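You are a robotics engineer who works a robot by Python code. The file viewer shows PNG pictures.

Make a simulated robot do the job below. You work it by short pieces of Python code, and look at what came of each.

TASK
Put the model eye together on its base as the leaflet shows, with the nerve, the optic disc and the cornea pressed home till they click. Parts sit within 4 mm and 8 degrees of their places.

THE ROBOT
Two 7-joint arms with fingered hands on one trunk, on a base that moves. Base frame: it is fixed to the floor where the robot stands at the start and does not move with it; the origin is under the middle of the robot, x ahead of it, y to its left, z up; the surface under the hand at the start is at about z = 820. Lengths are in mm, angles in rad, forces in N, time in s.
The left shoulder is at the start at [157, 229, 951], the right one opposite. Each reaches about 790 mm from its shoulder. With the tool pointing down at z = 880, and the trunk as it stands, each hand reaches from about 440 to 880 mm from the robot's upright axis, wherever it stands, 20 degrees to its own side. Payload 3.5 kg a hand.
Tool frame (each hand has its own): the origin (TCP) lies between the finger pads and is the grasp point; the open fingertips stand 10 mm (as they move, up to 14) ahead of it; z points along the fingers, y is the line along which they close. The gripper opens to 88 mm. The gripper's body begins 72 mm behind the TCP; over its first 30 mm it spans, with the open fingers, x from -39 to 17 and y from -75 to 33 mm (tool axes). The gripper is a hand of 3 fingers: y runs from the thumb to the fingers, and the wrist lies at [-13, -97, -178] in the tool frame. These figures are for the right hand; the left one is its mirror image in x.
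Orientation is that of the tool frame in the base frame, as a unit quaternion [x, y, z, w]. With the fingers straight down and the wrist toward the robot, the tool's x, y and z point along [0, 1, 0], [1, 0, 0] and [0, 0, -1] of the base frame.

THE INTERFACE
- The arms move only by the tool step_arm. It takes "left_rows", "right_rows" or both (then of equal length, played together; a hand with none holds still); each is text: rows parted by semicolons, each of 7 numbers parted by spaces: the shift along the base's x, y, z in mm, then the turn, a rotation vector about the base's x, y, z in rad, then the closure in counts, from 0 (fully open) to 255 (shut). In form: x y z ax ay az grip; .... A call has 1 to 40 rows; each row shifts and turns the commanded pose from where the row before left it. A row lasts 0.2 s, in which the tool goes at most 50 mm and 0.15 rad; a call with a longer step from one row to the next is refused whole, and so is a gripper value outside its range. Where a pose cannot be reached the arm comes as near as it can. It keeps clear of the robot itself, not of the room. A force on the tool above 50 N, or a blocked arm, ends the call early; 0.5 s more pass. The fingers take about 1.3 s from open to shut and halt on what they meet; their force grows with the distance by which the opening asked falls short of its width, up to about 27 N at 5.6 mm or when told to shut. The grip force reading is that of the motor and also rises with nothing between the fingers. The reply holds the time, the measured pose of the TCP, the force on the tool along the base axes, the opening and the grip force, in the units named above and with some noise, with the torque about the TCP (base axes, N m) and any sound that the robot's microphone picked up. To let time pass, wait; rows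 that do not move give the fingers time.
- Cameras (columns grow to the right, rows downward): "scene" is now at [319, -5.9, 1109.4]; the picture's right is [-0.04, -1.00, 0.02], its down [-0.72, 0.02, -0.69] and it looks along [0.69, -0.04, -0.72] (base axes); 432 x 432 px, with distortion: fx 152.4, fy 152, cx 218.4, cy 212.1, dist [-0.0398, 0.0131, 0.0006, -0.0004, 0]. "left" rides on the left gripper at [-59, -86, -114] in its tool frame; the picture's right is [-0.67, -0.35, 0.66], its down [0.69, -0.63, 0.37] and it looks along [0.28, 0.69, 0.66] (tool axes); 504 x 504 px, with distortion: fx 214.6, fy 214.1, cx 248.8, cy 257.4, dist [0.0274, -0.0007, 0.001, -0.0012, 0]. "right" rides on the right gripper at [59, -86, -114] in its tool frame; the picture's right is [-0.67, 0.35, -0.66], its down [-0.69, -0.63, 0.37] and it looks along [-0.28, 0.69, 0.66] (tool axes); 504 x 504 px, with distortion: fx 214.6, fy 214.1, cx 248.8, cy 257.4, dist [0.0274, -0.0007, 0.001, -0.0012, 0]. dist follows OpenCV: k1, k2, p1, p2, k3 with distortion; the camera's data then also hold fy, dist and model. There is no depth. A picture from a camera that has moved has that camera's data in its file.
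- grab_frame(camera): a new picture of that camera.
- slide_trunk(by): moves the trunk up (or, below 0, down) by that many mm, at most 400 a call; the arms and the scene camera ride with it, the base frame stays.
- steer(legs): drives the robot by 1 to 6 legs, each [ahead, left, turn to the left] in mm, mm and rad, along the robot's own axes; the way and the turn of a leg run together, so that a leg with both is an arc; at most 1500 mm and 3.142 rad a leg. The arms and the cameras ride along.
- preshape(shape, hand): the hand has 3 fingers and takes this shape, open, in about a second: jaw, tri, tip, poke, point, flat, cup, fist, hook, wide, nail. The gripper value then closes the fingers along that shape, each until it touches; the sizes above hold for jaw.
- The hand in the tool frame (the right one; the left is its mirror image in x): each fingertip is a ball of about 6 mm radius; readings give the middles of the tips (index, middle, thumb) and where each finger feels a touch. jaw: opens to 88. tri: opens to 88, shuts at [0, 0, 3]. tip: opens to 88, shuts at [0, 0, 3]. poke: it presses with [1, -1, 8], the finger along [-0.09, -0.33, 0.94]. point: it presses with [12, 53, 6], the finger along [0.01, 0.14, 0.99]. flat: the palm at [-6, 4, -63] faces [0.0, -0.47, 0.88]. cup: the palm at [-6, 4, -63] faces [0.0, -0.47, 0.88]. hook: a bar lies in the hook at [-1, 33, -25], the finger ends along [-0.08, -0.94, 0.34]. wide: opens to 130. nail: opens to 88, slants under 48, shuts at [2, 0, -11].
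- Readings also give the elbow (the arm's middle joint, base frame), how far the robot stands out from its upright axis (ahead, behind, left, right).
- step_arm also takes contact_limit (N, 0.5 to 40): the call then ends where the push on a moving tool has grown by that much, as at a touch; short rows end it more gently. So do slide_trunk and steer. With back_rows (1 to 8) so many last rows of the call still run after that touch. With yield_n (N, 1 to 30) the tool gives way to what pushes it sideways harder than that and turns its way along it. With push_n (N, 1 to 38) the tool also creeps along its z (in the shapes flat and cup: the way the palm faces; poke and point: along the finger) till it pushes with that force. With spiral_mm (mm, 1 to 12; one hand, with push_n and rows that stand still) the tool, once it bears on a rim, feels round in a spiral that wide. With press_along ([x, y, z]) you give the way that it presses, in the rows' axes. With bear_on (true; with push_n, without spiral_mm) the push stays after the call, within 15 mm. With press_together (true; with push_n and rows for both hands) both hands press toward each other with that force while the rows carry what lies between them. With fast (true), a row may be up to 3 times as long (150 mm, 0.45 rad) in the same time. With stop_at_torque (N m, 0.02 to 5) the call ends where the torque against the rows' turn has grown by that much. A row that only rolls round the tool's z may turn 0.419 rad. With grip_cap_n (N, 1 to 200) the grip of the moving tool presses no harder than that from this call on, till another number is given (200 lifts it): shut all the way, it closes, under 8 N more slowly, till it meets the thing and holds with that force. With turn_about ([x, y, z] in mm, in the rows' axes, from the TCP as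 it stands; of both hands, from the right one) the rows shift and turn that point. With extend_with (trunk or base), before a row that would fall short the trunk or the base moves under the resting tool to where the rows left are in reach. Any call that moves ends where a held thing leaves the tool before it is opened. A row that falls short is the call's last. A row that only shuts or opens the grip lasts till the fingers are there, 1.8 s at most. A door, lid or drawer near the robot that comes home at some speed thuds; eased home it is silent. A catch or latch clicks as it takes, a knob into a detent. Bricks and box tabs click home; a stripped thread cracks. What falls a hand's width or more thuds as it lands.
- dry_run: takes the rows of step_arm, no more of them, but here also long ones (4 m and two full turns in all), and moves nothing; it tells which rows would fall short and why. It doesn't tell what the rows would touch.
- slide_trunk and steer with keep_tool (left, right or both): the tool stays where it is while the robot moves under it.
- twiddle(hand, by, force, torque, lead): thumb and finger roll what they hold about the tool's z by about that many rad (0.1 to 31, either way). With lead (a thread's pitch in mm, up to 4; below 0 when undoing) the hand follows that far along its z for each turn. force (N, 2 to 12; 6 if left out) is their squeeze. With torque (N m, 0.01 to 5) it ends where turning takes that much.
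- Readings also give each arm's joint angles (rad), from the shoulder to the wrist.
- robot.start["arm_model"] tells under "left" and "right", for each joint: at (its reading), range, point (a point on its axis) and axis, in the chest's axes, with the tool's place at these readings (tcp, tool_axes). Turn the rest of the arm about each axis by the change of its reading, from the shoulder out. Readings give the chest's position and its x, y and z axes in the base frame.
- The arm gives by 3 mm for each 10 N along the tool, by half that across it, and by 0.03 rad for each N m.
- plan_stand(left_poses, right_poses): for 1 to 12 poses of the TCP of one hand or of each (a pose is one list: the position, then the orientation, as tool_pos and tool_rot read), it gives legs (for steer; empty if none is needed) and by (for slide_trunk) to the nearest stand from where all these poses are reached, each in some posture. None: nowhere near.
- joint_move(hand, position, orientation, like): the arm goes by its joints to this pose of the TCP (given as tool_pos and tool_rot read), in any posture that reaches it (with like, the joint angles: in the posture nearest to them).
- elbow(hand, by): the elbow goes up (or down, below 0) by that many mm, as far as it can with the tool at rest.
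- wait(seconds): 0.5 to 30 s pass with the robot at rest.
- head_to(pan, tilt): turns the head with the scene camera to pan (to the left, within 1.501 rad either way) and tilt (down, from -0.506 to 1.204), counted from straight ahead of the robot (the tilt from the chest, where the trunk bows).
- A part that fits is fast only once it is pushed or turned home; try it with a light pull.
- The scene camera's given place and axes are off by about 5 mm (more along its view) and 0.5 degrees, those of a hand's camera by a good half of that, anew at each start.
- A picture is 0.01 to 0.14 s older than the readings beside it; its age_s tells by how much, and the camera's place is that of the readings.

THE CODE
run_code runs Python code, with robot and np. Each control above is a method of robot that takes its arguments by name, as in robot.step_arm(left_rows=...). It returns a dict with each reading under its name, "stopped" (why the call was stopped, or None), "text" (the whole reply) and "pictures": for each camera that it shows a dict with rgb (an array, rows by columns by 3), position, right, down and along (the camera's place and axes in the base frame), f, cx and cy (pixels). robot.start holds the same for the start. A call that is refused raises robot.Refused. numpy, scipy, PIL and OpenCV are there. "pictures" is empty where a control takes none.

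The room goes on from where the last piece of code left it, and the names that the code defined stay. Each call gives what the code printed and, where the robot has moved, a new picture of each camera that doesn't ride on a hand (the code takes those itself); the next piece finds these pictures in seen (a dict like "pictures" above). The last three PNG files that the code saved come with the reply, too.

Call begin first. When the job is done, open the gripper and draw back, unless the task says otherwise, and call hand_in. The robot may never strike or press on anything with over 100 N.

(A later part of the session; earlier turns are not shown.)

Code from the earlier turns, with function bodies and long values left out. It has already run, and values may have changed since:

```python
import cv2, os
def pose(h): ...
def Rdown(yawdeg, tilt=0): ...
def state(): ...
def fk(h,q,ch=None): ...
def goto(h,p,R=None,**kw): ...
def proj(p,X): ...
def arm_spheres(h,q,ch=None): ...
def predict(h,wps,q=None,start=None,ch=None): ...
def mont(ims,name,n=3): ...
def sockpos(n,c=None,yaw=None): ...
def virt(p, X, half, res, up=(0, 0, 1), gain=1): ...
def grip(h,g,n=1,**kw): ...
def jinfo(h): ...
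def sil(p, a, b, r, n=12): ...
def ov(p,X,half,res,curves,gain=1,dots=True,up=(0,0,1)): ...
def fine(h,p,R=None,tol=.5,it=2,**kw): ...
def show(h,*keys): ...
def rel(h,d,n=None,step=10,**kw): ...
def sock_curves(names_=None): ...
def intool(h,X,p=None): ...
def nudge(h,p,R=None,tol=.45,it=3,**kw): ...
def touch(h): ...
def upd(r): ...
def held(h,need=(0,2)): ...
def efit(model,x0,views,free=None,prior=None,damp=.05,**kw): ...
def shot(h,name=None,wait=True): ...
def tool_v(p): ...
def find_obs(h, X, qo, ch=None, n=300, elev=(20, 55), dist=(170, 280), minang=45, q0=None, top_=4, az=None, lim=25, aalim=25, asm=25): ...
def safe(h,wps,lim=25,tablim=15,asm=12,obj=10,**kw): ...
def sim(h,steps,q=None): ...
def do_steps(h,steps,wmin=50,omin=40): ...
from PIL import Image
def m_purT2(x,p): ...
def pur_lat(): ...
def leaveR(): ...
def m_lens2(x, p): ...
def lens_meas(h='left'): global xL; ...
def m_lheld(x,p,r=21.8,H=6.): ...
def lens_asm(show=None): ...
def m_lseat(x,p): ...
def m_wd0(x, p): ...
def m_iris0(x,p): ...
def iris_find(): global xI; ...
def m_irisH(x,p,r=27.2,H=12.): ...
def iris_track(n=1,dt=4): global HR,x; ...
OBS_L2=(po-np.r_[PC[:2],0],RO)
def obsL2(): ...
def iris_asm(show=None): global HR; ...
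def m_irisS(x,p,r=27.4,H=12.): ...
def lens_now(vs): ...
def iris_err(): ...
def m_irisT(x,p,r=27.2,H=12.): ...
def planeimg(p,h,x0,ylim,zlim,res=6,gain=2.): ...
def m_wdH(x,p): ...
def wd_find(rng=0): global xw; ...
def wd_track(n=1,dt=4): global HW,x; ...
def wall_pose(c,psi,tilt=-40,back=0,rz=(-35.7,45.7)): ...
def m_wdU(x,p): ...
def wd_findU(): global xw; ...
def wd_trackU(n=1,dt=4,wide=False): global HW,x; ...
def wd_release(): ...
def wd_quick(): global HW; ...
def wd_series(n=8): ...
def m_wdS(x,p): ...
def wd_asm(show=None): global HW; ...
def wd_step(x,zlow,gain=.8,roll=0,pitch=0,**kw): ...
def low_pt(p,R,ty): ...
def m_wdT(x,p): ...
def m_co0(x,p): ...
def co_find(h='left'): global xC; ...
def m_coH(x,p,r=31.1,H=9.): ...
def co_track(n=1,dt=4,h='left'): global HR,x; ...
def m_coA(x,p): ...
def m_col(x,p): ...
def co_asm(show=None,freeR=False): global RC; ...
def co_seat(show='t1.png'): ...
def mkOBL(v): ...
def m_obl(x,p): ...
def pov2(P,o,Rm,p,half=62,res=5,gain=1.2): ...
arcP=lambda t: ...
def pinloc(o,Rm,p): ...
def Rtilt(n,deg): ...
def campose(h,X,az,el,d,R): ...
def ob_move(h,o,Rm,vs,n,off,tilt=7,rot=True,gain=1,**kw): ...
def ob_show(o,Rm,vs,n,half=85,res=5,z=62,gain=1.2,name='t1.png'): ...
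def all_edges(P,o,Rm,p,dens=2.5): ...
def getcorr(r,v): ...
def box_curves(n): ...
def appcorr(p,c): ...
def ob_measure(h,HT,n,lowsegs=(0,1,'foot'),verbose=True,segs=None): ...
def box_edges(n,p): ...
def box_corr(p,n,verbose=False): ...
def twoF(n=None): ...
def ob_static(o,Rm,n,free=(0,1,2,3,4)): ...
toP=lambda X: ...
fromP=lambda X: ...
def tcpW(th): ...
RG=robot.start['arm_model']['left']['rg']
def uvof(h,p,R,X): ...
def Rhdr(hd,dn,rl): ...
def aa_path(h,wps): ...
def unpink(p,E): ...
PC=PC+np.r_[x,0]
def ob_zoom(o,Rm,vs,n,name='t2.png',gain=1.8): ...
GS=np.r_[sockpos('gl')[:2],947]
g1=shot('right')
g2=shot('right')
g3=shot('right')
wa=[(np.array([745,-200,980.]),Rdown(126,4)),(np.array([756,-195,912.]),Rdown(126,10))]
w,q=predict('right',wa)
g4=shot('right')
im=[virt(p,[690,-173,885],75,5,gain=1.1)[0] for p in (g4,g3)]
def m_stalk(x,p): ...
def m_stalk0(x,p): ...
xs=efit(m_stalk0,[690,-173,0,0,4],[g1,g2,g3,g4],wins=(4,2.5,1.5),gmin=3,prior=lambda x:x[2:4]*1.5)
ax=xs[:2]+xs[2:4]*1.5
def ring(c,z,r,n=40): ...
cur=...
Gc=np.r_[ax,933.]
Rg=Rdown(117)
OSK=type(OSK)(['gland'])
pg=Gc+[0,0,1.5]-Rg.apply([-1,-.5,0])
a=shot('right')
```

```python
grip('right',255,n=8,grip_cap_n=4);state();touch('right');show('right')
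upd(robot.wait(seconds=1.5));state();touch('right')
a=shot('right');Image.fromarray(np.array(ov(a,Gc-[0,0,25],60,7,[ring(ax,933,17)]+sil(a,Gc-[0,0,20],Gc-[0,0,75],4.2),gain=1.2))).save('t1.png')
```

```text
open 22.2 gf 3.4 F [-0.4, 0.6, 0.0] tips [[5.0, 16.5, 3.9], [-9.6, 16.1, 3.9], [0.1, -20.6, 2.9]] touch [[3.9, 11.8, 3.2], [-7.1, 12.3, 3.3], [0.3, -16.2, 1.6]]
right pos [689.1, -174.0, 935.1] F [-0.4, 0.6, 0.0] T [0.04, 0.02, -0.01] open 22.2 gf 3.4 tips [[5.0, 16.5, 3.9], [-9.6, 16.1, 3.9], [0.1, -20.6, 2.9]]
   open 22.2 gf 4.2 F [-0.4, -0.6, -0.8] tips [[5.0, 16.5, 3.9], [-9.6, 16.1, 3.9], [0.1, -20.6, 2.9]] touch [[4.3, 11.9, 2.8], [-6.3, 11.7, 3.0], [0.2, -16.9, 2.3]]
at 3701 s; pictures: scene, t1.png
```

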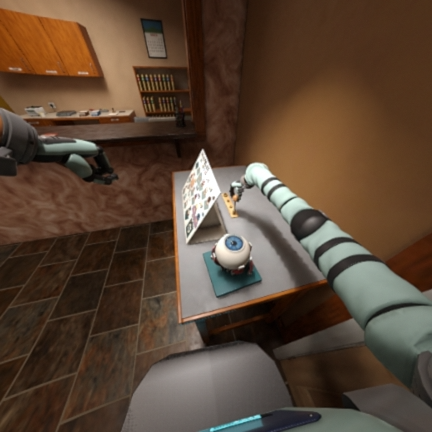

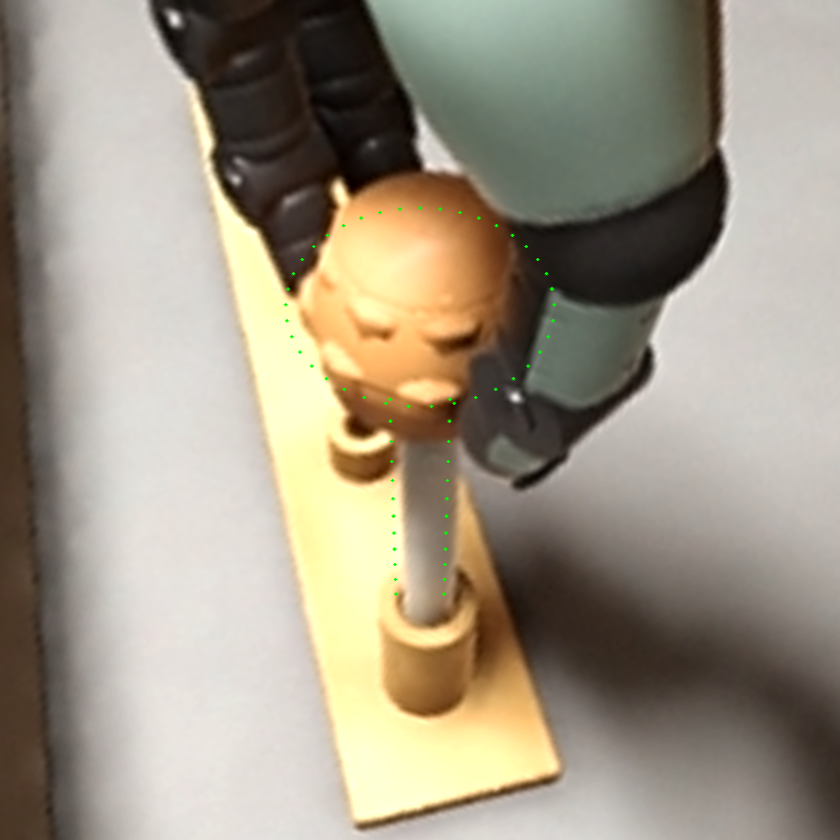

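```python
grip('right',255,n=2,grip_cap_n=5)
r=rel('right',[0,0,15],step=2,contact_limit=2.5);held('right',(0,1,2));show('right');b1=shot('right')
upd(robot.wait(seconds=4));held('right',(0,1,2));b2=shot('right')
mont([ov(p,Gc-[0,0,25],60,7,[ring(ax,933+15,17),ring(xs[:2],854,7.8)]+sil(p,Gc-[0,0,5],Gc-[0,0,75],4.2),gain=1.2) for p in (b1,b2)],'t1.png',2)
```

```text
open 22.5 gf 5.3 F [-0.6, -0.5, -0.8] tips [[5.1, 15.8, 2.5], [-9.1, 15.9, 2.9], [-0.8, -21.9, 2.5]] touch [[2.7, 10.9, 2.0], [-6.8, 12.1, 2.3], [-1.1, -18.2, 2.1]]
right pos [688.9, -174.4, 949.3] F [-0.6, -0.5, -0.8] T [-0.02, -0.02, -0.01] open 22.5 gf 5.3 tips [[5.1, 15.8, 2.5], [-9.1, 15.9, 2.9], [-0.8, -21.9, 2.5]]
   open 21.5 gf 4.7 F [0.9, 0.3, -0.3] tips [[4.7, 15.9, 2.6], [-8.7, 15.7, 3.8], [0.3, -21.2, 2.6]] touch [[4.2, 12.1, 3.1], [-7.2, 12.3, 3.2], [1.3, -16.9, 1.5]]
at 3710 s; pictures: scene, t1.png
```

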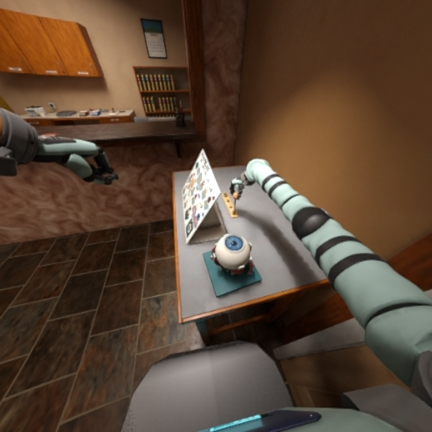

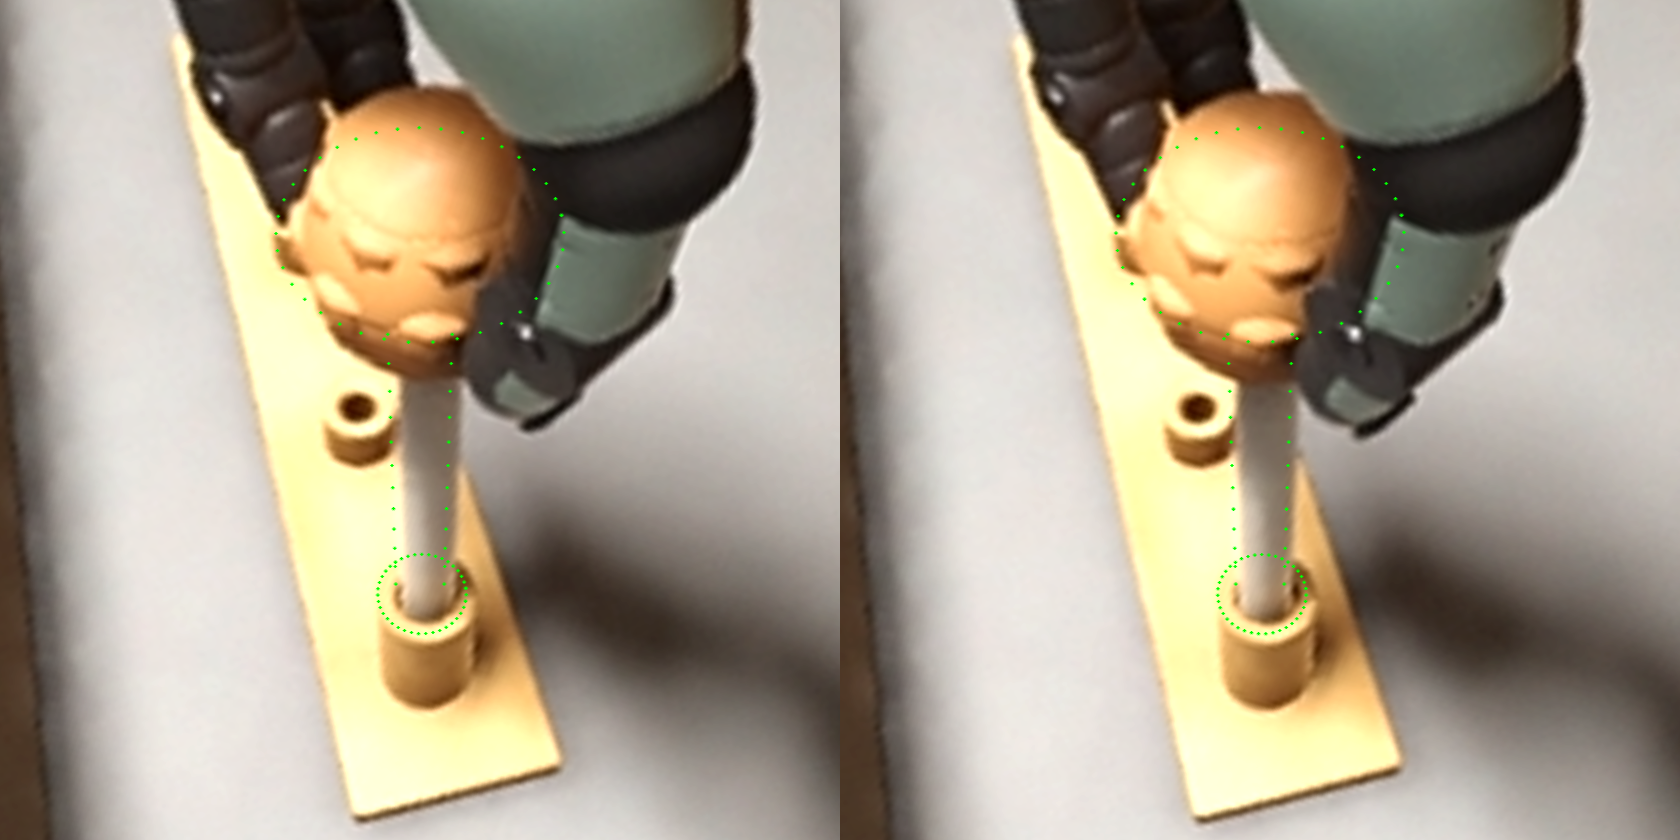

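```python
r=rel('right',[0,0,32],step=3,contact_limit=2.5);held('right',(0,1,2));show('right');b1=shot('right')
upd(robot.wait(seconds=5));held('right',(0,1,2));b2=shot('right')
Gh=Gc+[0,0,pose('right')[0][2]-935.1]
mont([ov(p,Gh-[0,0,55],70,6,[ring(ax,Gh[2],17),ring(ax,Gh[2]-109,4.2)]+sil(p,Gh-[0,0,20],Gh-[0,0,109],4.2),gain=1.2) for p in (b1,b2)],'t1.png',2)
```

```text
open 21.3 gf 5.0 F [0.5, -0.9, -0.4] tips [[5.5, 14.8, 2.2], [-8.8, 15.5, 3.1], [0.1, -21.5, 3.2]] touch [[4.1, 12.5, 3.1], [-7.1, 11.5, 3.6], [0.2, -16.9, 2.2]]
right pos [689.2, -173.9, 980.5] F [0.5, -0.9, -0.4] T [0.0, 0.01, -0.01] open 21.3 gf 5.0 tips [[5.5, 14.8, 2.2], [-8.8, 15.5, 3.1], [0.1, -21.5, 3.2]]
   open 21.3 gf 5.2 F [-0.5, 0.4, -0.2] tips [[5.5, 14.8, 2.2], [-8.8, 15.5, 3.1], [0.1, -21.5, 3.2]] touch [[3.9, 12.2, 2.5], [-7.2, 11.6, 2.5], [-0.6, -17.0, 2.1]]
at 3719 s; pictures: scene, t1.png
```

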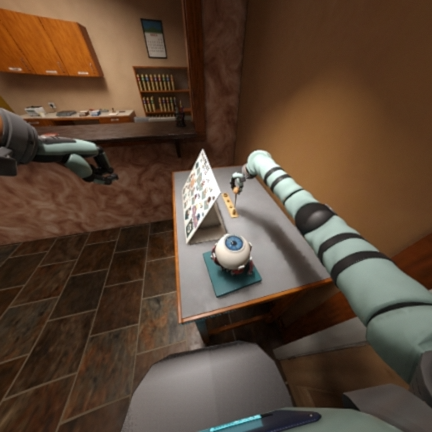

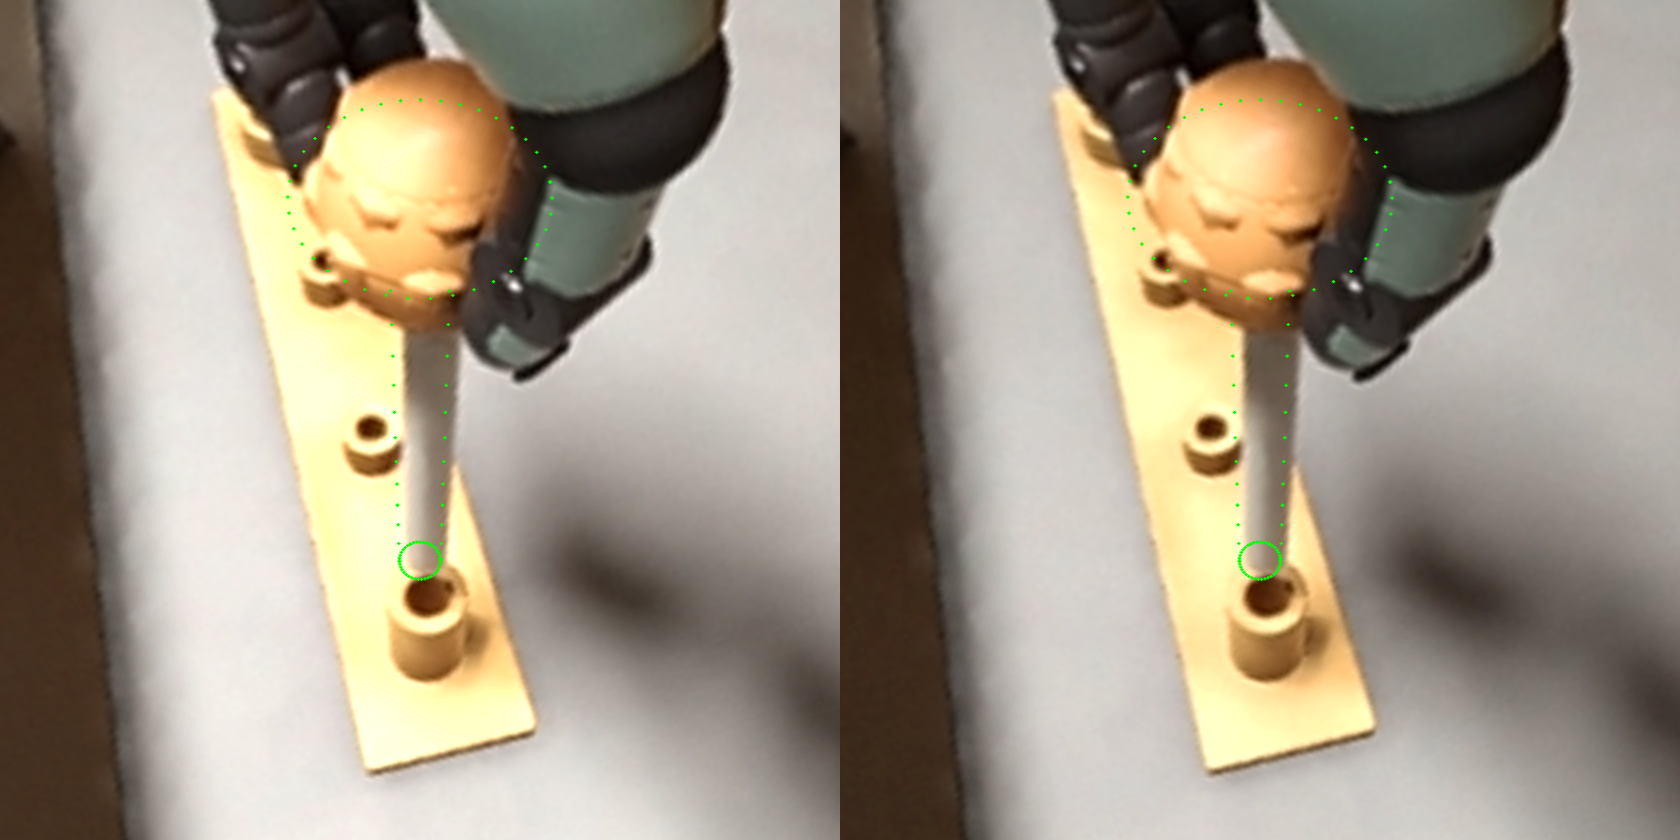

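```python
GT=dict(c=intool('right',Gh+[.8,-.3,0]));print(GT)
rb=[('h',[700,-192,1000],Rdown(117)),('b',505,-905,88),('h',[708,-222,1000],Rdown(117)),('b',480,-912,83),('h',[712,-250,1000],Rdown(117)),('b',455,-915,77),('h',[714,-282,1000],Rdown(118)),('b',425,-918,71),('h',[712,-318,1000],Rdown(120)),('b',392,-918,65),('h',[700,-355,995],Rdown(123)),('b',355,-912,59)]
q=sim('right',rb+[('h',GS+[0,0,40],Rdown(128)),('h',GS,Rdown(128))])
```

```text
{'c': array([-1.533, -0.445,  2.1  ])}
h [ 522. -898.   92. 1187.] [ 700. -192. 1000.] {'leaf': 73, 'wall': 79, 'tab': 193, 'asm': 119, 'obj': 999} err 0.0 [ 1.26  0.58 -0.51  0.86  1.39 -1.39  0.26] elb [ 829. -545. 1124.]
b [ 505. -905.   88. 1187.] [ 700. -192. 1000.] {'leaf': 73, 'wall': 83, 'tab': 193, 'asm': 113, 'obj': 999} err 0.001 [ 1.41  0.44 -0.51  0.53  1.4  -1.3   0.03] elb [ 784. -558. 1154.]
h [ 505. -905.   88. 1187.] [ 708. -222. 1000.] {'leaf': 77, 'wall': 71, 'tab': 193, 'asm': 115, 'obj': 999} err 0.001 [ 1.25  0.55 -0.51  0.91  1.41 -1.42  0.25] elb [ 831. -576. 1119.]
b [ 480. -912.   83. 1187.] [ 708. -222. 1000.] {'leaf': 77, 'wall': 77, 'tab': 193, 'asm': 111, 'obj': 999} err 0.001 [ 1.41  0.4  -0.5   0.54  1.42 -1.32 -0.01] elb [ 779. -588. 1152.]
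h [ 480. -912.   83. 1187.] [ 712. -250. 1000.] {'leaf': 82, 'wall': 73, 'tab': 193, 'asm': 100, 'obj': 999} err 0.0 [ 1.27  0.5  -0.51  0.89  1.43 -1.43  0.2 ] elb [ 819. -607. 1119.]
b [ 455. -915.   77. 1187.] [ 712. -250. 1000.] {'leaf': 82, 'wall': 80, 'tab': 193, 'asm': 100, 'obj': 999} err 0.001 [ 1.45  0.33 -0.5   0.49  1.44 -1.32 -0.09] elb [ 763. -617. 1158.]
h [ 455. -915.   77. 1187.] [ 714. -282. 1000.] {'leaf': 95, 'wall': 76, 'tab': 193, 'asm': 87, 'obj': 999} err 0.0 [ 1.28  0.44 -0.5   0.89  1.46 -1.45  0.13] elb [ 807. -640. 1118.]
b [ 425. -918.   71. 1187.] [ 714. -282. 1000.] {'leaf': 95, 'wall': 84, 'tab': 193, 'asm': 87, 'obj': 999} err 0.001 [ 1.49  0.27 -0.48  0.43  1.48 -1.34 -0.2 ] elb [ 742. -647. 1164.]
h [ 425. -918.   71. 1187.] [ 712. -318. 1000.] {'leaf': 89, 'wall': 91, 'tab': 193, 'asm': 79, 'obj': 999} err 0.0 [ 1.29  0.39 -0.49  0.9   1.5  -1.49  0.05] elb [ 790. -675. 1115.]
b [ 392. -918.   65. 1187.] [ 712. -318. 1000.] {'leaf': 89, 'wall': 100, 'tab': 193, 'asm': 79, 'obj': 999} err 0.001 [ 1.49  0.23 -0.47  0.45  1.53 -1.39 -0.27] elb [ 726. -679. 1161.]
h [ 392. -918.   65. 1187.] [ 700. -355.  995.] {'leaf': 76, 'wall': 111, 'tab': 188, 'asm': 52, 'obj': 999} err 0.0 [ 1.28  0.34 -0.48  0.92  1.55 -1.54 -0.03] elb [ 767. -709. 1108.]
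b [ 355. -912.   59. 1187.] [ 700. -355.  995.] {'leaf': 76, 'wall': 116, 'tab': 188, 'asm': 52, 'obj': 999} err 0.001 [ 1.44  0.21 -0.46  0.55  1.58 -1.48 -0.3 ] elb [ 709. -710. 1146.]
h [ 355. -912.   59. 1187.] [ 669. -405.  987.] {'leaf': 66, 'wall': 129, 'tab': 179, 'asm': 4, 'obj': 999} err 0.0 [ 1.21  0.31 -0.49  1.08  1.62 -1.64 -0.05] elb [ 744. -750. 1085.]
h [ 355. -912.   59. 1187.] [ 669. -405.  947.] {'leaf': 60, 'wall': 134, 'tab': 140, 'asm': -11, 'obj': 999} err 0.0 [ 1.15  0.28 -0.5   1.05  1.56 -1.56 -0.13] elb [ 738. -755. 1066.]
at 3719 s; pictures: none, as the robot has not moved
```

```python
rb=[(s[0],np.array(s[1],float)+[0,-9,0],s[2]) if s[0]=='h' else s for s in rb]
for k in range(0,len(rb),2):
    do_steps('right',rb[k:k+2]);held('right',(0,2))
upd(robot.head_to(pan=0,tilt=.7))
a=shot('right');Image.fromarray(np.hstack([cv2.resize(a['rgb'],(800,800),interpolation=cv2.INTER_CUBIC),np.array(ov(a,sockpos('gl')+[15,20,45],100,4,sock_curves(['gl']),gain=1.2))])).save('t1.png')
w,q=predict('right',[(GS+[0,0,40],Rdown(128)),(GS,Rdown(128))]);print(w,q)
out=find_obs('left',sockpos('gl')+[0,0,25],q,n=500,top_=8,elev=(12,45),dist=(170,290),az=(165,30),minang=45)
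print(OBS_L2[0]+np.r_[PC[:2],0],OBS_L2[1].as_matrix().round(2))
```

```text
h [698.2, -200.7, 1000.9] [1.225, 0.625, -0.548, 0.974, 1.419, -1.408, 0.339] elb [844.2, -551.4, 1121.9] {'leaf': 70, 'wall': 69, 'tab': 197, 'counter': 609, 'asm': 126, 'obj': 999} other 284
base [507.1, -905.6, 1.538] stopped None out [762.0, 249.0, 550.0, 363.0]
b [697.0, -199.9, 1000.0] [1.342, 0.494, -0.55, 0.719, 1.41, -1.342, 0.166] elb [806.6, -565.7, 1140.7] {'leaf': 68, 'wall': 95, 'tab': 194, 'counter': 608, 'asm': 114, 'obj': 999} other 267
   open 22.8 gf 5.4 F [0.0, -0.7, 0.3] tips [[4.9, 15.5, 2.5], [-8.8, 15.5, 3.1], [0.1, -21.5, 3.2]] touch [[3.7, 11.7, 2.8], [-6.9, 13.2, 2.5], [0.0, -17.3, 2.2]]
h [708.2, -232.4, 999.7] [1.213, 0.602, -0.545, 1.025, 1.429, -1.433, 0.332] elb [847.4, -584.6, 1117.4] {'leaf': 76, 'wall': 57, 'tab': 194, 'counter': 641, 'asm': 108, 'obj': 999} other 267
base [474.8, -911.3, 1.449] stopped None out [754.0, 250.0, 551.0, 354.0]
b [708.0, -232.1, 999.9] [1.347, 0.459, -0.534, 0.719, 1.442, -1.367, 0.101] elb [800.7, -597.2, 1138.0] {'leaf': 77, 'wall': 96, 'tab': 195, 'counter': 642, 'asm': 109, 'obj': 999} other 255
   open 21.7 gf 4.8 F [0.0, 0.0, 0.4] tips [[4.9, 15.5, 2.5], [-9.1, 16.0, 4.5], [0.3, -20.9, 3.2]] touch [[3.0, 12.4, 2.6], [-6.9, 12.2, 3.1], [0.1, -17.7, 2.0]]
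h [712.3, -259.9, 1000.2] [1.234, 0.548, -0.538, 0.998, 1.45, -1.447, 0.262] elb [835.2, -613.4, 1115.3] {'leaf': 85, 'wall': 59, 'tab': 195, 'counter': 670, 'asm': 95, 'obj': 999} other 255
base [458.6, -919.0, 1.342] stopped None out [747.0, 258.0, 551.0, 326.0]
b [711.3, -258.0, 999.1] [1.391, 0.374, -0.531, 0.656, 1.454, -1.363, 0.023] elb [784.9, -627.7, 1142.7] {'leaf': 85, 'wall': 101, 'tab': 194, 'counter': 667, 'asm': 97, 'obj': 999} other 230
   open 20.1 gf 5.0 F [-0.2, -0.4, -0.3] tips [[4.9, 15.5, 2.5], [-9.1, 16.0, 4.5], [0.2, -21.3, 3.3]] touch [[3.2, 11.1, 3.0], [-6.7, 13.6, 3.6], [-0.9, -16.9, 1.4]]
h [715.4, -293.8, 999.6] [1.248, 0.482, -0.536, 1.011, 1.471, -1.473, 0.213] elb [824.8, -651.2, 1112.5] {'leaf': 93, 'wall': 58, 'tab': 195, 'counter': 701, 'asm': 85, 'obj': 999} other 230
base [427.4, -916.2, 1.232] stopped None out [729.0, 244.0, 551.0, 320.0]
b [716.9, -291.8, 1000.0] [1.382, 0.346, -0.52, 0.702, 1.492, -1.417, -0.023] elb [771.7, -661.4, 1138.9] {'leaf': 92, 'wall': 111, 'tab': 196, 'counter': 701, 'asm': 86, 'obj': 999} other 220
   open 21.3 gf 4.8 F [-0.1, 0.3, 0.5] tips [[4.9, 15.5, 2.5], [-9.1, 16.0, 4.5], [-0.1, -21.2, 3.0]] touch [[4.5, 12.5, 3.2], [-6.6, 13.0, 2.9], [0.3, -16.4, 1.9]]
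h [711.4, -328.6, 999.6] [1.241, 0.443, -0.524, 1.04, 1.522, -1.518, 0.134] elb [807.5, -681.9, 1105.9] {'leaf': 85, 'wall': 75, 'tab': 195, 'counter': 735, 'asm': 74, 'obj': 999} other 220
base [389.9, -921.3, 1.139] stopped None out [713.0, 262.0, 551.0, 309.0]
b [713.1, -327.8, 999.3] [1.386, 0.309, -0.499, 0.696, 1.545, -1.459, -0.122] elb [748.3, -693.6, 1137.4] {'leaf': 86, 'wall': 125, 'tab': 195, 'counter': 737, 'asm': 74, 'obj': 999} other 215
   open 21.3 gf 4.8 F [0.1, -0.8, 0.2] tips [[4.9, 15.5, 2.5], [-9.1, 16.0, 4.5], [-0.1, -21.2, 3.0]] touch [[4.1, 12.0, 2.6], [-7.1, 13.3, 2.6], [0.2, -16.2, 1.8]]
h [700.7, -364.1, 995.6] [1.241, 0.393, -0.513, 1.04, 1.574, -1.56, 0.033] elb [778.4, -719.6, 1098.8] {'leaf': 76, 'wall': 101, 'tab': 191, 'counter': 770, 'asm': 44, 'obj': 999} other 215
base [353.9, -908.5, 1.029] stopped None out [681.0, 264.0, 551.0, 305.0]
b [699.5, -364.3, 995.7] [1.358, 0.274, -0.499, 0.775, 1.6, -1.529, -0.173] elb [729.9, -724.2, 1125.2] {'leaf': 74, 'wall': 134, 'tab': 189, 'counter': 768, 'asm': 44, 'obj': 999} other 204
   open 22.8 gf 5.0 F [0.5, -0.2, 0.1] tips [[4.9, 15.5, 2.5], [-9.1, 16.0, 4.5], [-0.4, -20.4, 2.0]] touch [[3.8, 11.6, 2.6], [-7.4, 12.5, 4.0], [-0.7, -16.1, 2.9]]
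{'leaf': 60, 'wall': 124, 'tab': 140, 'counter': 785, 'asm': -11, 'obj': 999, 'err': 0.0} [ 1.149  0.31  -0.529  1.08   1.58  -1.546 -0.118]
110 [ 569. -430. 1029.] {'yaw': -38, 'tilt': 51, 'lean': 24, 'uv': array([378., 404.]), 'd': 286, 'el': 27, 'az': -172, 'ang': 65, 'aa': 59, 'leaf': 60, 'wall': 393, 'tab': 120, 'counter': 726, 'asm': 25, 'obj': 999}
78 [ 584. -401. 1056.] {'yaw': -27, 'tilt': 56, 'lean': 18, 'uv': array([431., 419.]), 'd': 282, 'el': 33, 'az': -175, 'ang': 61, 'aa': 54, 'leaf': 39, 'wall': 376, 'tab': 125, 'counter': 711, 'asm': 33, 'obj': 999}
64 [ 590. -401. 1038.] {'yaw': -27, 'tilt': 50, 'lean': 28, 'uv': array([431., 368.]), 'd': 267, 'el': 31, 'az': -170, 'ang': 60, 'aa': 35, 'leaf': 39, 'wall': 366, 'tab': 192, 'counter': 742, 'asm': 33, 'obj': 999}
61 [ 594. -400. 1064.] {'yaw': -37, 'tilt': 48, 'lean': 20, 'uv': array([427., 409.]), 'd': 289, 'el': 38, 'az': 179, 'ang': 60, 'aa': 44, 'leaf': 33, 'wall': 365, 'tab': 152, 'counter': 692, 'asm': 37, 'obj': 999}
[ 499.707 -451.254 1006.563] [[-0.13  0.58  0.81]
 [ 0.98  0.19  0.02]
 [-0.14  0.79 -0.59]]
at 3751 s; pictures: scene, t1.png
```

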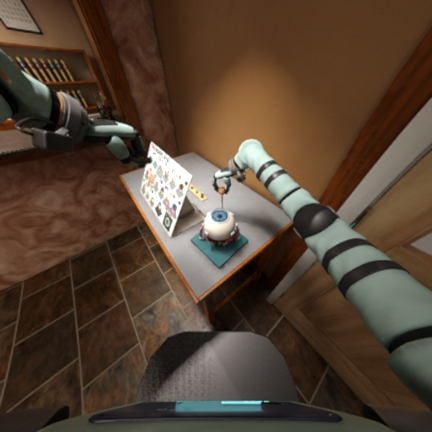

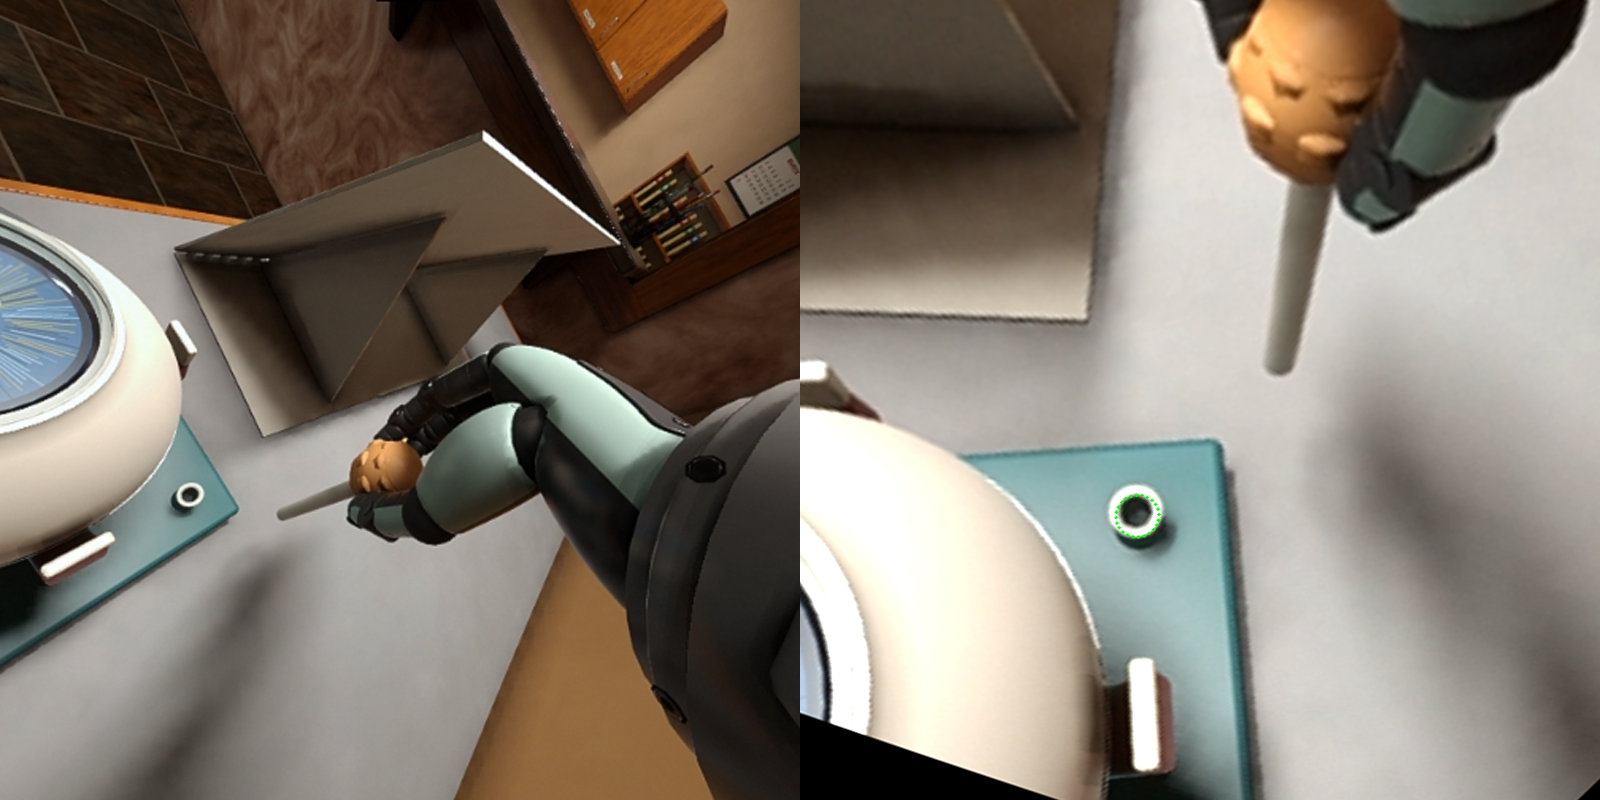

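```python
jinfo('left');XG=sockpos('gl')+[0,0,25];PR,rR=arm_spheres('right',q);res=[]
for yaw in (-35,-25,-15,-5,5):
  for tl in (25,35,45,55):
    for az,el,d in ((182,22,270),(186,24,290),(184,18,310),(188,28,260),(186,25,330)):
        R=Rdown(yaw,tl);p,_=campose('left',XG,az,el,d,R)
        U=np.array([uvof('left',p,R,XG+[0,0,z]) for z in (-35,0,60)])
        if U.min()<30 or U.max()>470 or not all((u>325) or (v<190) for u,v in U): continue
        wps=[(np.r_[p[:2]+[-20,-30],1130],Rdown(yaw+15,tl-10)),(p,R)];w,ql=predict('left',wps)
        P,r=arm_spheres('left',ql);aa=(np.linalg.norm(P[:,None]-PR[None],axis=2)-r[:,None]-rR[None]).min();m=np.minimum(ql-RG[:,0],RG[:,1]-ql).min()
        res.append((yaw,tl,az,el,d,p.round(),U[1].round(),w,round(aa),round(m,2)))
for r_ in sorted(res,key=lambda r_:-min(r_[7]['leaf']-10,r_[7]['asm'],r_[8]-20,40)+r_[7]['err']*500+r_[4]*.1)[:8]: print(r_)
```

```text
left pos [431.4, -458.6, 1225.5] q [1.471, 1.408, -0.642, 2.199, 2.026, -1.559, 1.185] elb [56.2, -474.2, 1273.1] {'leaf': 204, 'wall': 505, 'tab': 319, 'counter': 810, 'asm': 227, 'obj': 999}
(-5, 55, 186, 25, 330, array([ 519., -390., 1025.]), array([374., 358.]), {'leaf': 50, 'wall': 435, 'tab': 114, 'counter': 716, 'asm': 59, 'obj': 999, 'err': 0.001}, 85, np.float64(0.52))
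(-5, 55, 186, 24, 290, array([ 553., -386., 1003.]), array([370., 353.]), {'leaf': 31, 'wall': 401, 'tab': 105, 'counter': 717, 'asm': 32, 'obj': 999, 'err': 0.001}, 46, np.float64(0.54))
(5, 55, 186, 25, 330, array([ 508., -365., 1025.]), array([409., 331.]), {'leaf': 33, 'wall': 441, 'tab': 177, 'counter': 725, 'asm': 81, 'obj': 999, 'err': 0.001}, 99, np.float64(0.73))
(5, 45, 186, 25, 330, array([ 507., -365., 1000.]), array([371., 293.]), {'leaf': 17, 'wall': 436, 'tab': 162, 'counter': 725, 'asm': 64, 'obj': 999, 'err': 0.001}, 85, np.float64(0.74))
(5, 45, 188, 28, 260, array([ 577., -366.,  983.]), array([375., 309.]), {'leaf': 8, 'wall': 366, 'tab': 145, 'counter': 734, 'asm': 34, 'obj': 999, 'err': 0.001}, 18, np.float64(0.88))
(5, 55, 188, 28, 260, array([ 579., -366., 1008.]), array([415., 349.]), {'leaf': 7, 'wall': 372, 'tab': 160, 'counter': 735, 'asm': 48, 'obj': 999, 'err': 0.001}, 32, np.float64(0.89))
(5, 55, 186, 24, 290, array([ 542., -361., 1003.]), array([405., 327.]), {'leaf': 9, 'wall': 407, 'tab': 156, 'counter': 726, 'asm': 57, 'obj': 999, 'err': 0.001}, 63, np.float64(0.84))
(-5, 55, 182, 22, 270, array([ 566., -367.,  987.]), array([376., 335.]), {'leaf': 6, 'wall': 385, 'tab': 100, 'counter': 701, 'asm': 34, 'obj': 999, 'err': 0.001}, 34, np.float64(0.5))
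at 3751 s; pictures: none, as the robot has not moved
```

```python
RO=Rdown(-8,55);po,uv=campose('left',XG,187,24,305,RO);wps=[(np.r_[po[:2]+[-30,-40],1130],Rdown(7,45)),(po,RO)];print(po,uv,predict('left',wps))
safe('left',wps,step=20,astep=.08);jinfo('left')
safe('right',[(np.r_[sockpos('gl')[:2]+[6,10],985],Rdown(132))],asm=0,step=8,contact_limit=3);held('right');jinfo('right')
state();raw=[shot('left',wait=False),shot('right',wait=False)]
mont([ov(p,sockpos('gl')+[0,0,45],85,4.8,sock_curves(['gl']),gain=1.2) for p in raw],'t1.png',2)
```

```text
[ 541.866 -400.35  1009.584] [357. 364.] ({'leaf': 45, 'wall': 413, 'tab': 107, 'counter': 720, 'asm': 33, 'obj': 999, 'err': 0.001}, array([ 0.566,  0.689, -0.361,  1.63 ,  2.366, -0.81 , -1.035]))
left pos [542.9, -399.6, 1008.8] q [0.545, 0.654, -0.314, 1.642, 2.321, -0.848, -0.998] elb [115.0, -531.0, 982.9] {'leaf': 47, 'wall': 415, 'tab': 98, 'counter': 722, 'asm': 33, 'obj': 999}
   open 21.2 gf 5.6 F [0.5, -0.6, 0.3] tips [[5.0, 14.3, 3.6], [-9.6, 15.9, 3.2], [-0.5, -20.7, 2.6]] touch [[2.9, 11.8, 3.4], [-6.0, 12.3, 3.0], [0.2, -17.0, 1.7]]
right pos [674.7, -396.4, 984.3] q [1.244, 0.312, -0.504, 1.009, 1.679, -1.634, -0.157] elb [746.9, -742.5, 1091.8] {'leaf': 66, 'wall': 126, 'tab': 179, 'counter': 799, 'asm': 11, 'obj': 999}
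at 3758 s; pictures: scene, t1.png
```

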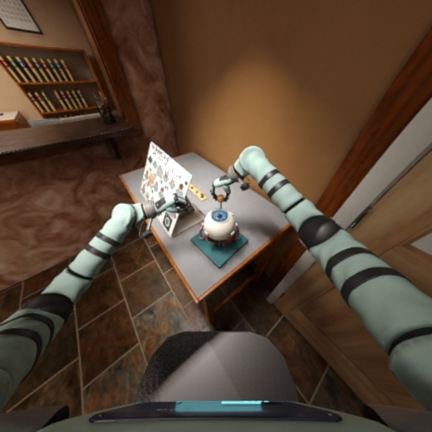

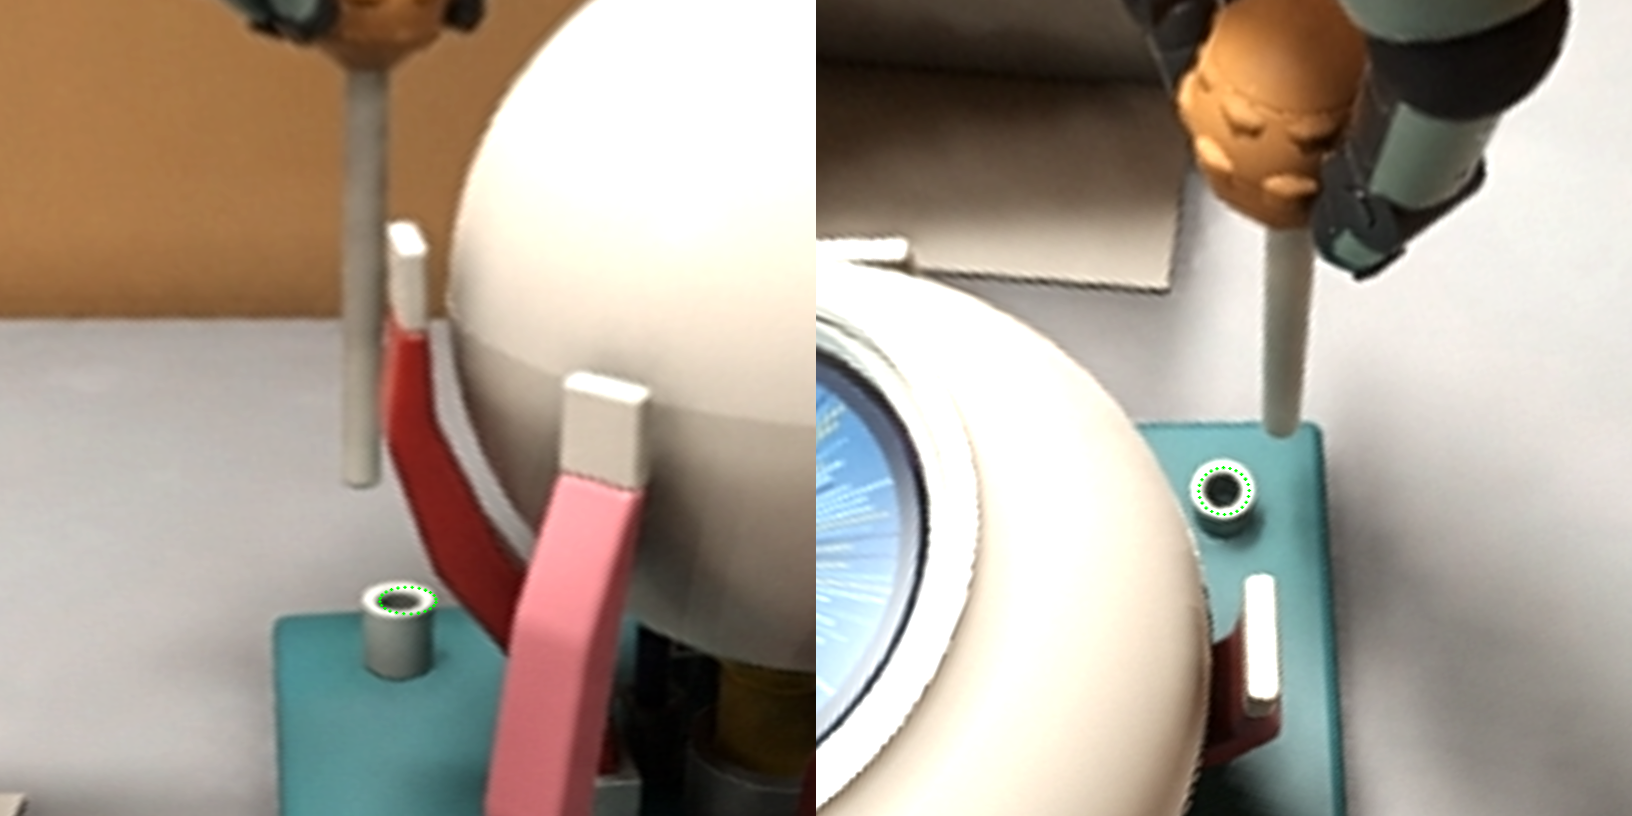

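```python
SG=sockpos('gl').copy()
def gl_edges(p,c,stalk=None):
    v=p['position']-c;az=np.degrees(np.arctan2(v[1],v[0]));L=[]
    def arc(r,z,a0,a1,n): t=np.radians(az+np.linspace(a0,a1,n));return np.c_[c[0]+r*np.cos(t),c[1]+r*np.sin(t),np.full(n,c[2]+z)]
    L=[(arc(4.6,0,0,355,24),'lum',-1),(arc(7.8,0,70,290,20),'lum',1)]
    if p['cam']=='left': L+=[(s,'red',1) for s in sil(p,c-[0,0,15],c-[0,0,3],7.6,6)]
    if stalk is not None:
        A,B=proj(p,np.array(stalk));rpx=4.2*214/np.linalg.norm(v)+1.8;out=[]
        for pts,k,sg in L:
            uv=proj(p,pts);t=np.clip((uv-A)@(B-A)/((B-A)@(B-A)),0,1);ok=np.linalg.norm(uv-A-t[:,None]*(B-A),axis=1)>rpx
            for idx in np.split(np.arange(len(ok)),np.where(np.diff(ok.astype(int)))[0]+1):
                if ok[idx[0]] and len(idx)>=3: out.append((pts[idx],k,sg))
        L=out
    return L
def gl_corr(p,stalk=None,wins=(2.5,1.5,1.2)):
    E=gl_edges(p,SG,stalk);d=SG-p['position'];d/=np.linalg.norm(d);u=np.cross(d,[0,0,1]);u/=np.linalg.norm(u);v=np.cross(u,d)
    x=efit(lambda x,p_:[(pts+x[0]*u+x[1]*v,k,sg) for pts,k,sg in E],[0,0],[p],wins=wins,gmin=3,verbose=False)
    q=dict(p);q['position']=p['position']-x[0]*u-x[1]*v;q['_E']=E;q['_x']=x;return q
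ES={id(p):gl_edges(p,SG) for p in raw}
x=efit(lambda x,p:[(pts+np.r_[x[:2],0],k,sg) for pts,k,sg in ES[id(p)]],[0,0],raw,wins=(3,2,1.5),gmin=3);SG[:2]+=x;print(SG)
vs=[gl_corr(p) for p in raw];print([p['_x'] for p in vs]);CORR=[np.r_[v['position']-r_['position'],0,0,0] for v,r_ in zip(vs,raw)]
def m_gl(lo,hi,end=True):
    def m(x,p):
        f=x[:3];d=np.r_[x[3:5]/100,1];d/=np.linalg.norm(d);L=[(s,'lum',0) for s in sil(p,f+d*lo,f+d*hi[p['cam']],4.1,14)]
        if end:
            v=p['position']-f;az=np.arctan2(v[1],v[0]);t=az+np.radians(np.linspace(-55,55,7));L.append((f+4.1*np.c_[np.cos(t),np.sin(t),0*t],'lum',0))
        return L
    return m
pp,RR=tool_v(vs[1]);hc=pp+RR.apply(GT['c'])
xg=efit(m_gl(2,dict(left=85,right=68)),np.r_[hc[:2],hc[2]-109,0,0],vs,wins=(4,2.5,1.5),gmin=3);print(xg[:3]-SG,xg[3:],hc)
def gl_show(xg,vs,name='t1.png',half=34,res=11,z=12,hi=60):
    mont([ov(p,SG+[0,0,z],half,res,m_gl(2,dict(left=hi,right=hi))(xg,p)+p['_E'],gain=1.2) for p in vs],name,2)
gl_show(xg,vs,half=45,res=9,z=25,hi=80)
```

```text
fit [-0.48  1.52] n 101 med 0.43 sd [0.16 0.13]
[ 668.411 -403.438  855.47 ]
[array([-0.569,  0.327]), array([-0.259, -1.169])]
fit [ 680.57 -398.43  889.3    -2.98    3.7 ] n 63 med 0.19 sd [0.17 0.24 0.32 0.41 0.6 ]
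[12.154  5.003 33.829] [-2.978  3.702] [ 676.156 -394.594  982.654]
at 3758 s; pictures: t1.png
```

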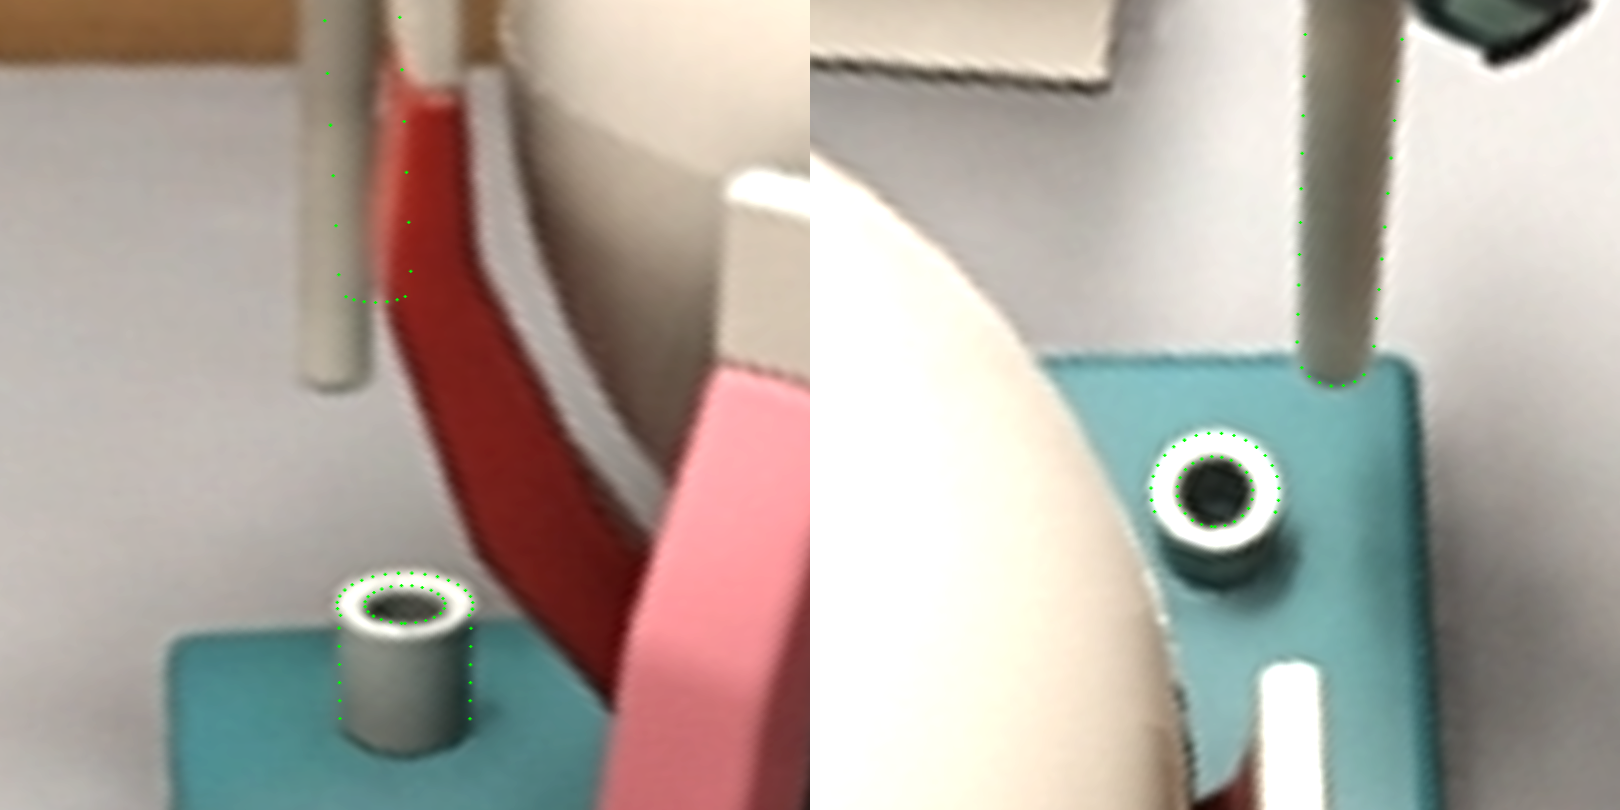

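```python
def m_gl(lo,hi,end=True):
    def m(x,p):
        f=x[:3];d=np.r_[x[3:5]/100,1];d/=np.linalg.norm(d);S=sil(p,f+d*lo,f+d*hi[p['cam']],4.1,14);L=[(s,'lum',0) for s in S]
        if end:
            v=p['position']-f;az=np.arctan2(v[1],v[0]);t=az+np.radians(np.linspace(-55,55,7));L.append((f+4.1*np.c_[np.cos(t),np.sin(t),0*t],'lum',0))
        return L
    return m
xg=efit(m_gl(2,dict(left=85,right=68)),np.r_[681.5,-393.8,876.5,-3,-.5],vs,wins=(2,1.5,1.2),gmin=2.5);print(xg[:3]-SG,xg[3:],hc,xg[:3]+np.r_[xg[3:]/100,1]*109)
gl_show(xg,vs,half=62,res=7,z=42,hi=85)
```

```text
fit [ 680.04 -393.11  877.7    -1.78   -3.9 ] n 72 med 0.09 sd [0.14 0.17 0.19 0.33 0.46]
[11.629 10.33  22.23 ] [-1.776 -3.904] [ 676.156 -394.594  982.654] [ 678.104 -397.363  986.7  ]
at 3758 s; pictures: t1.png
```

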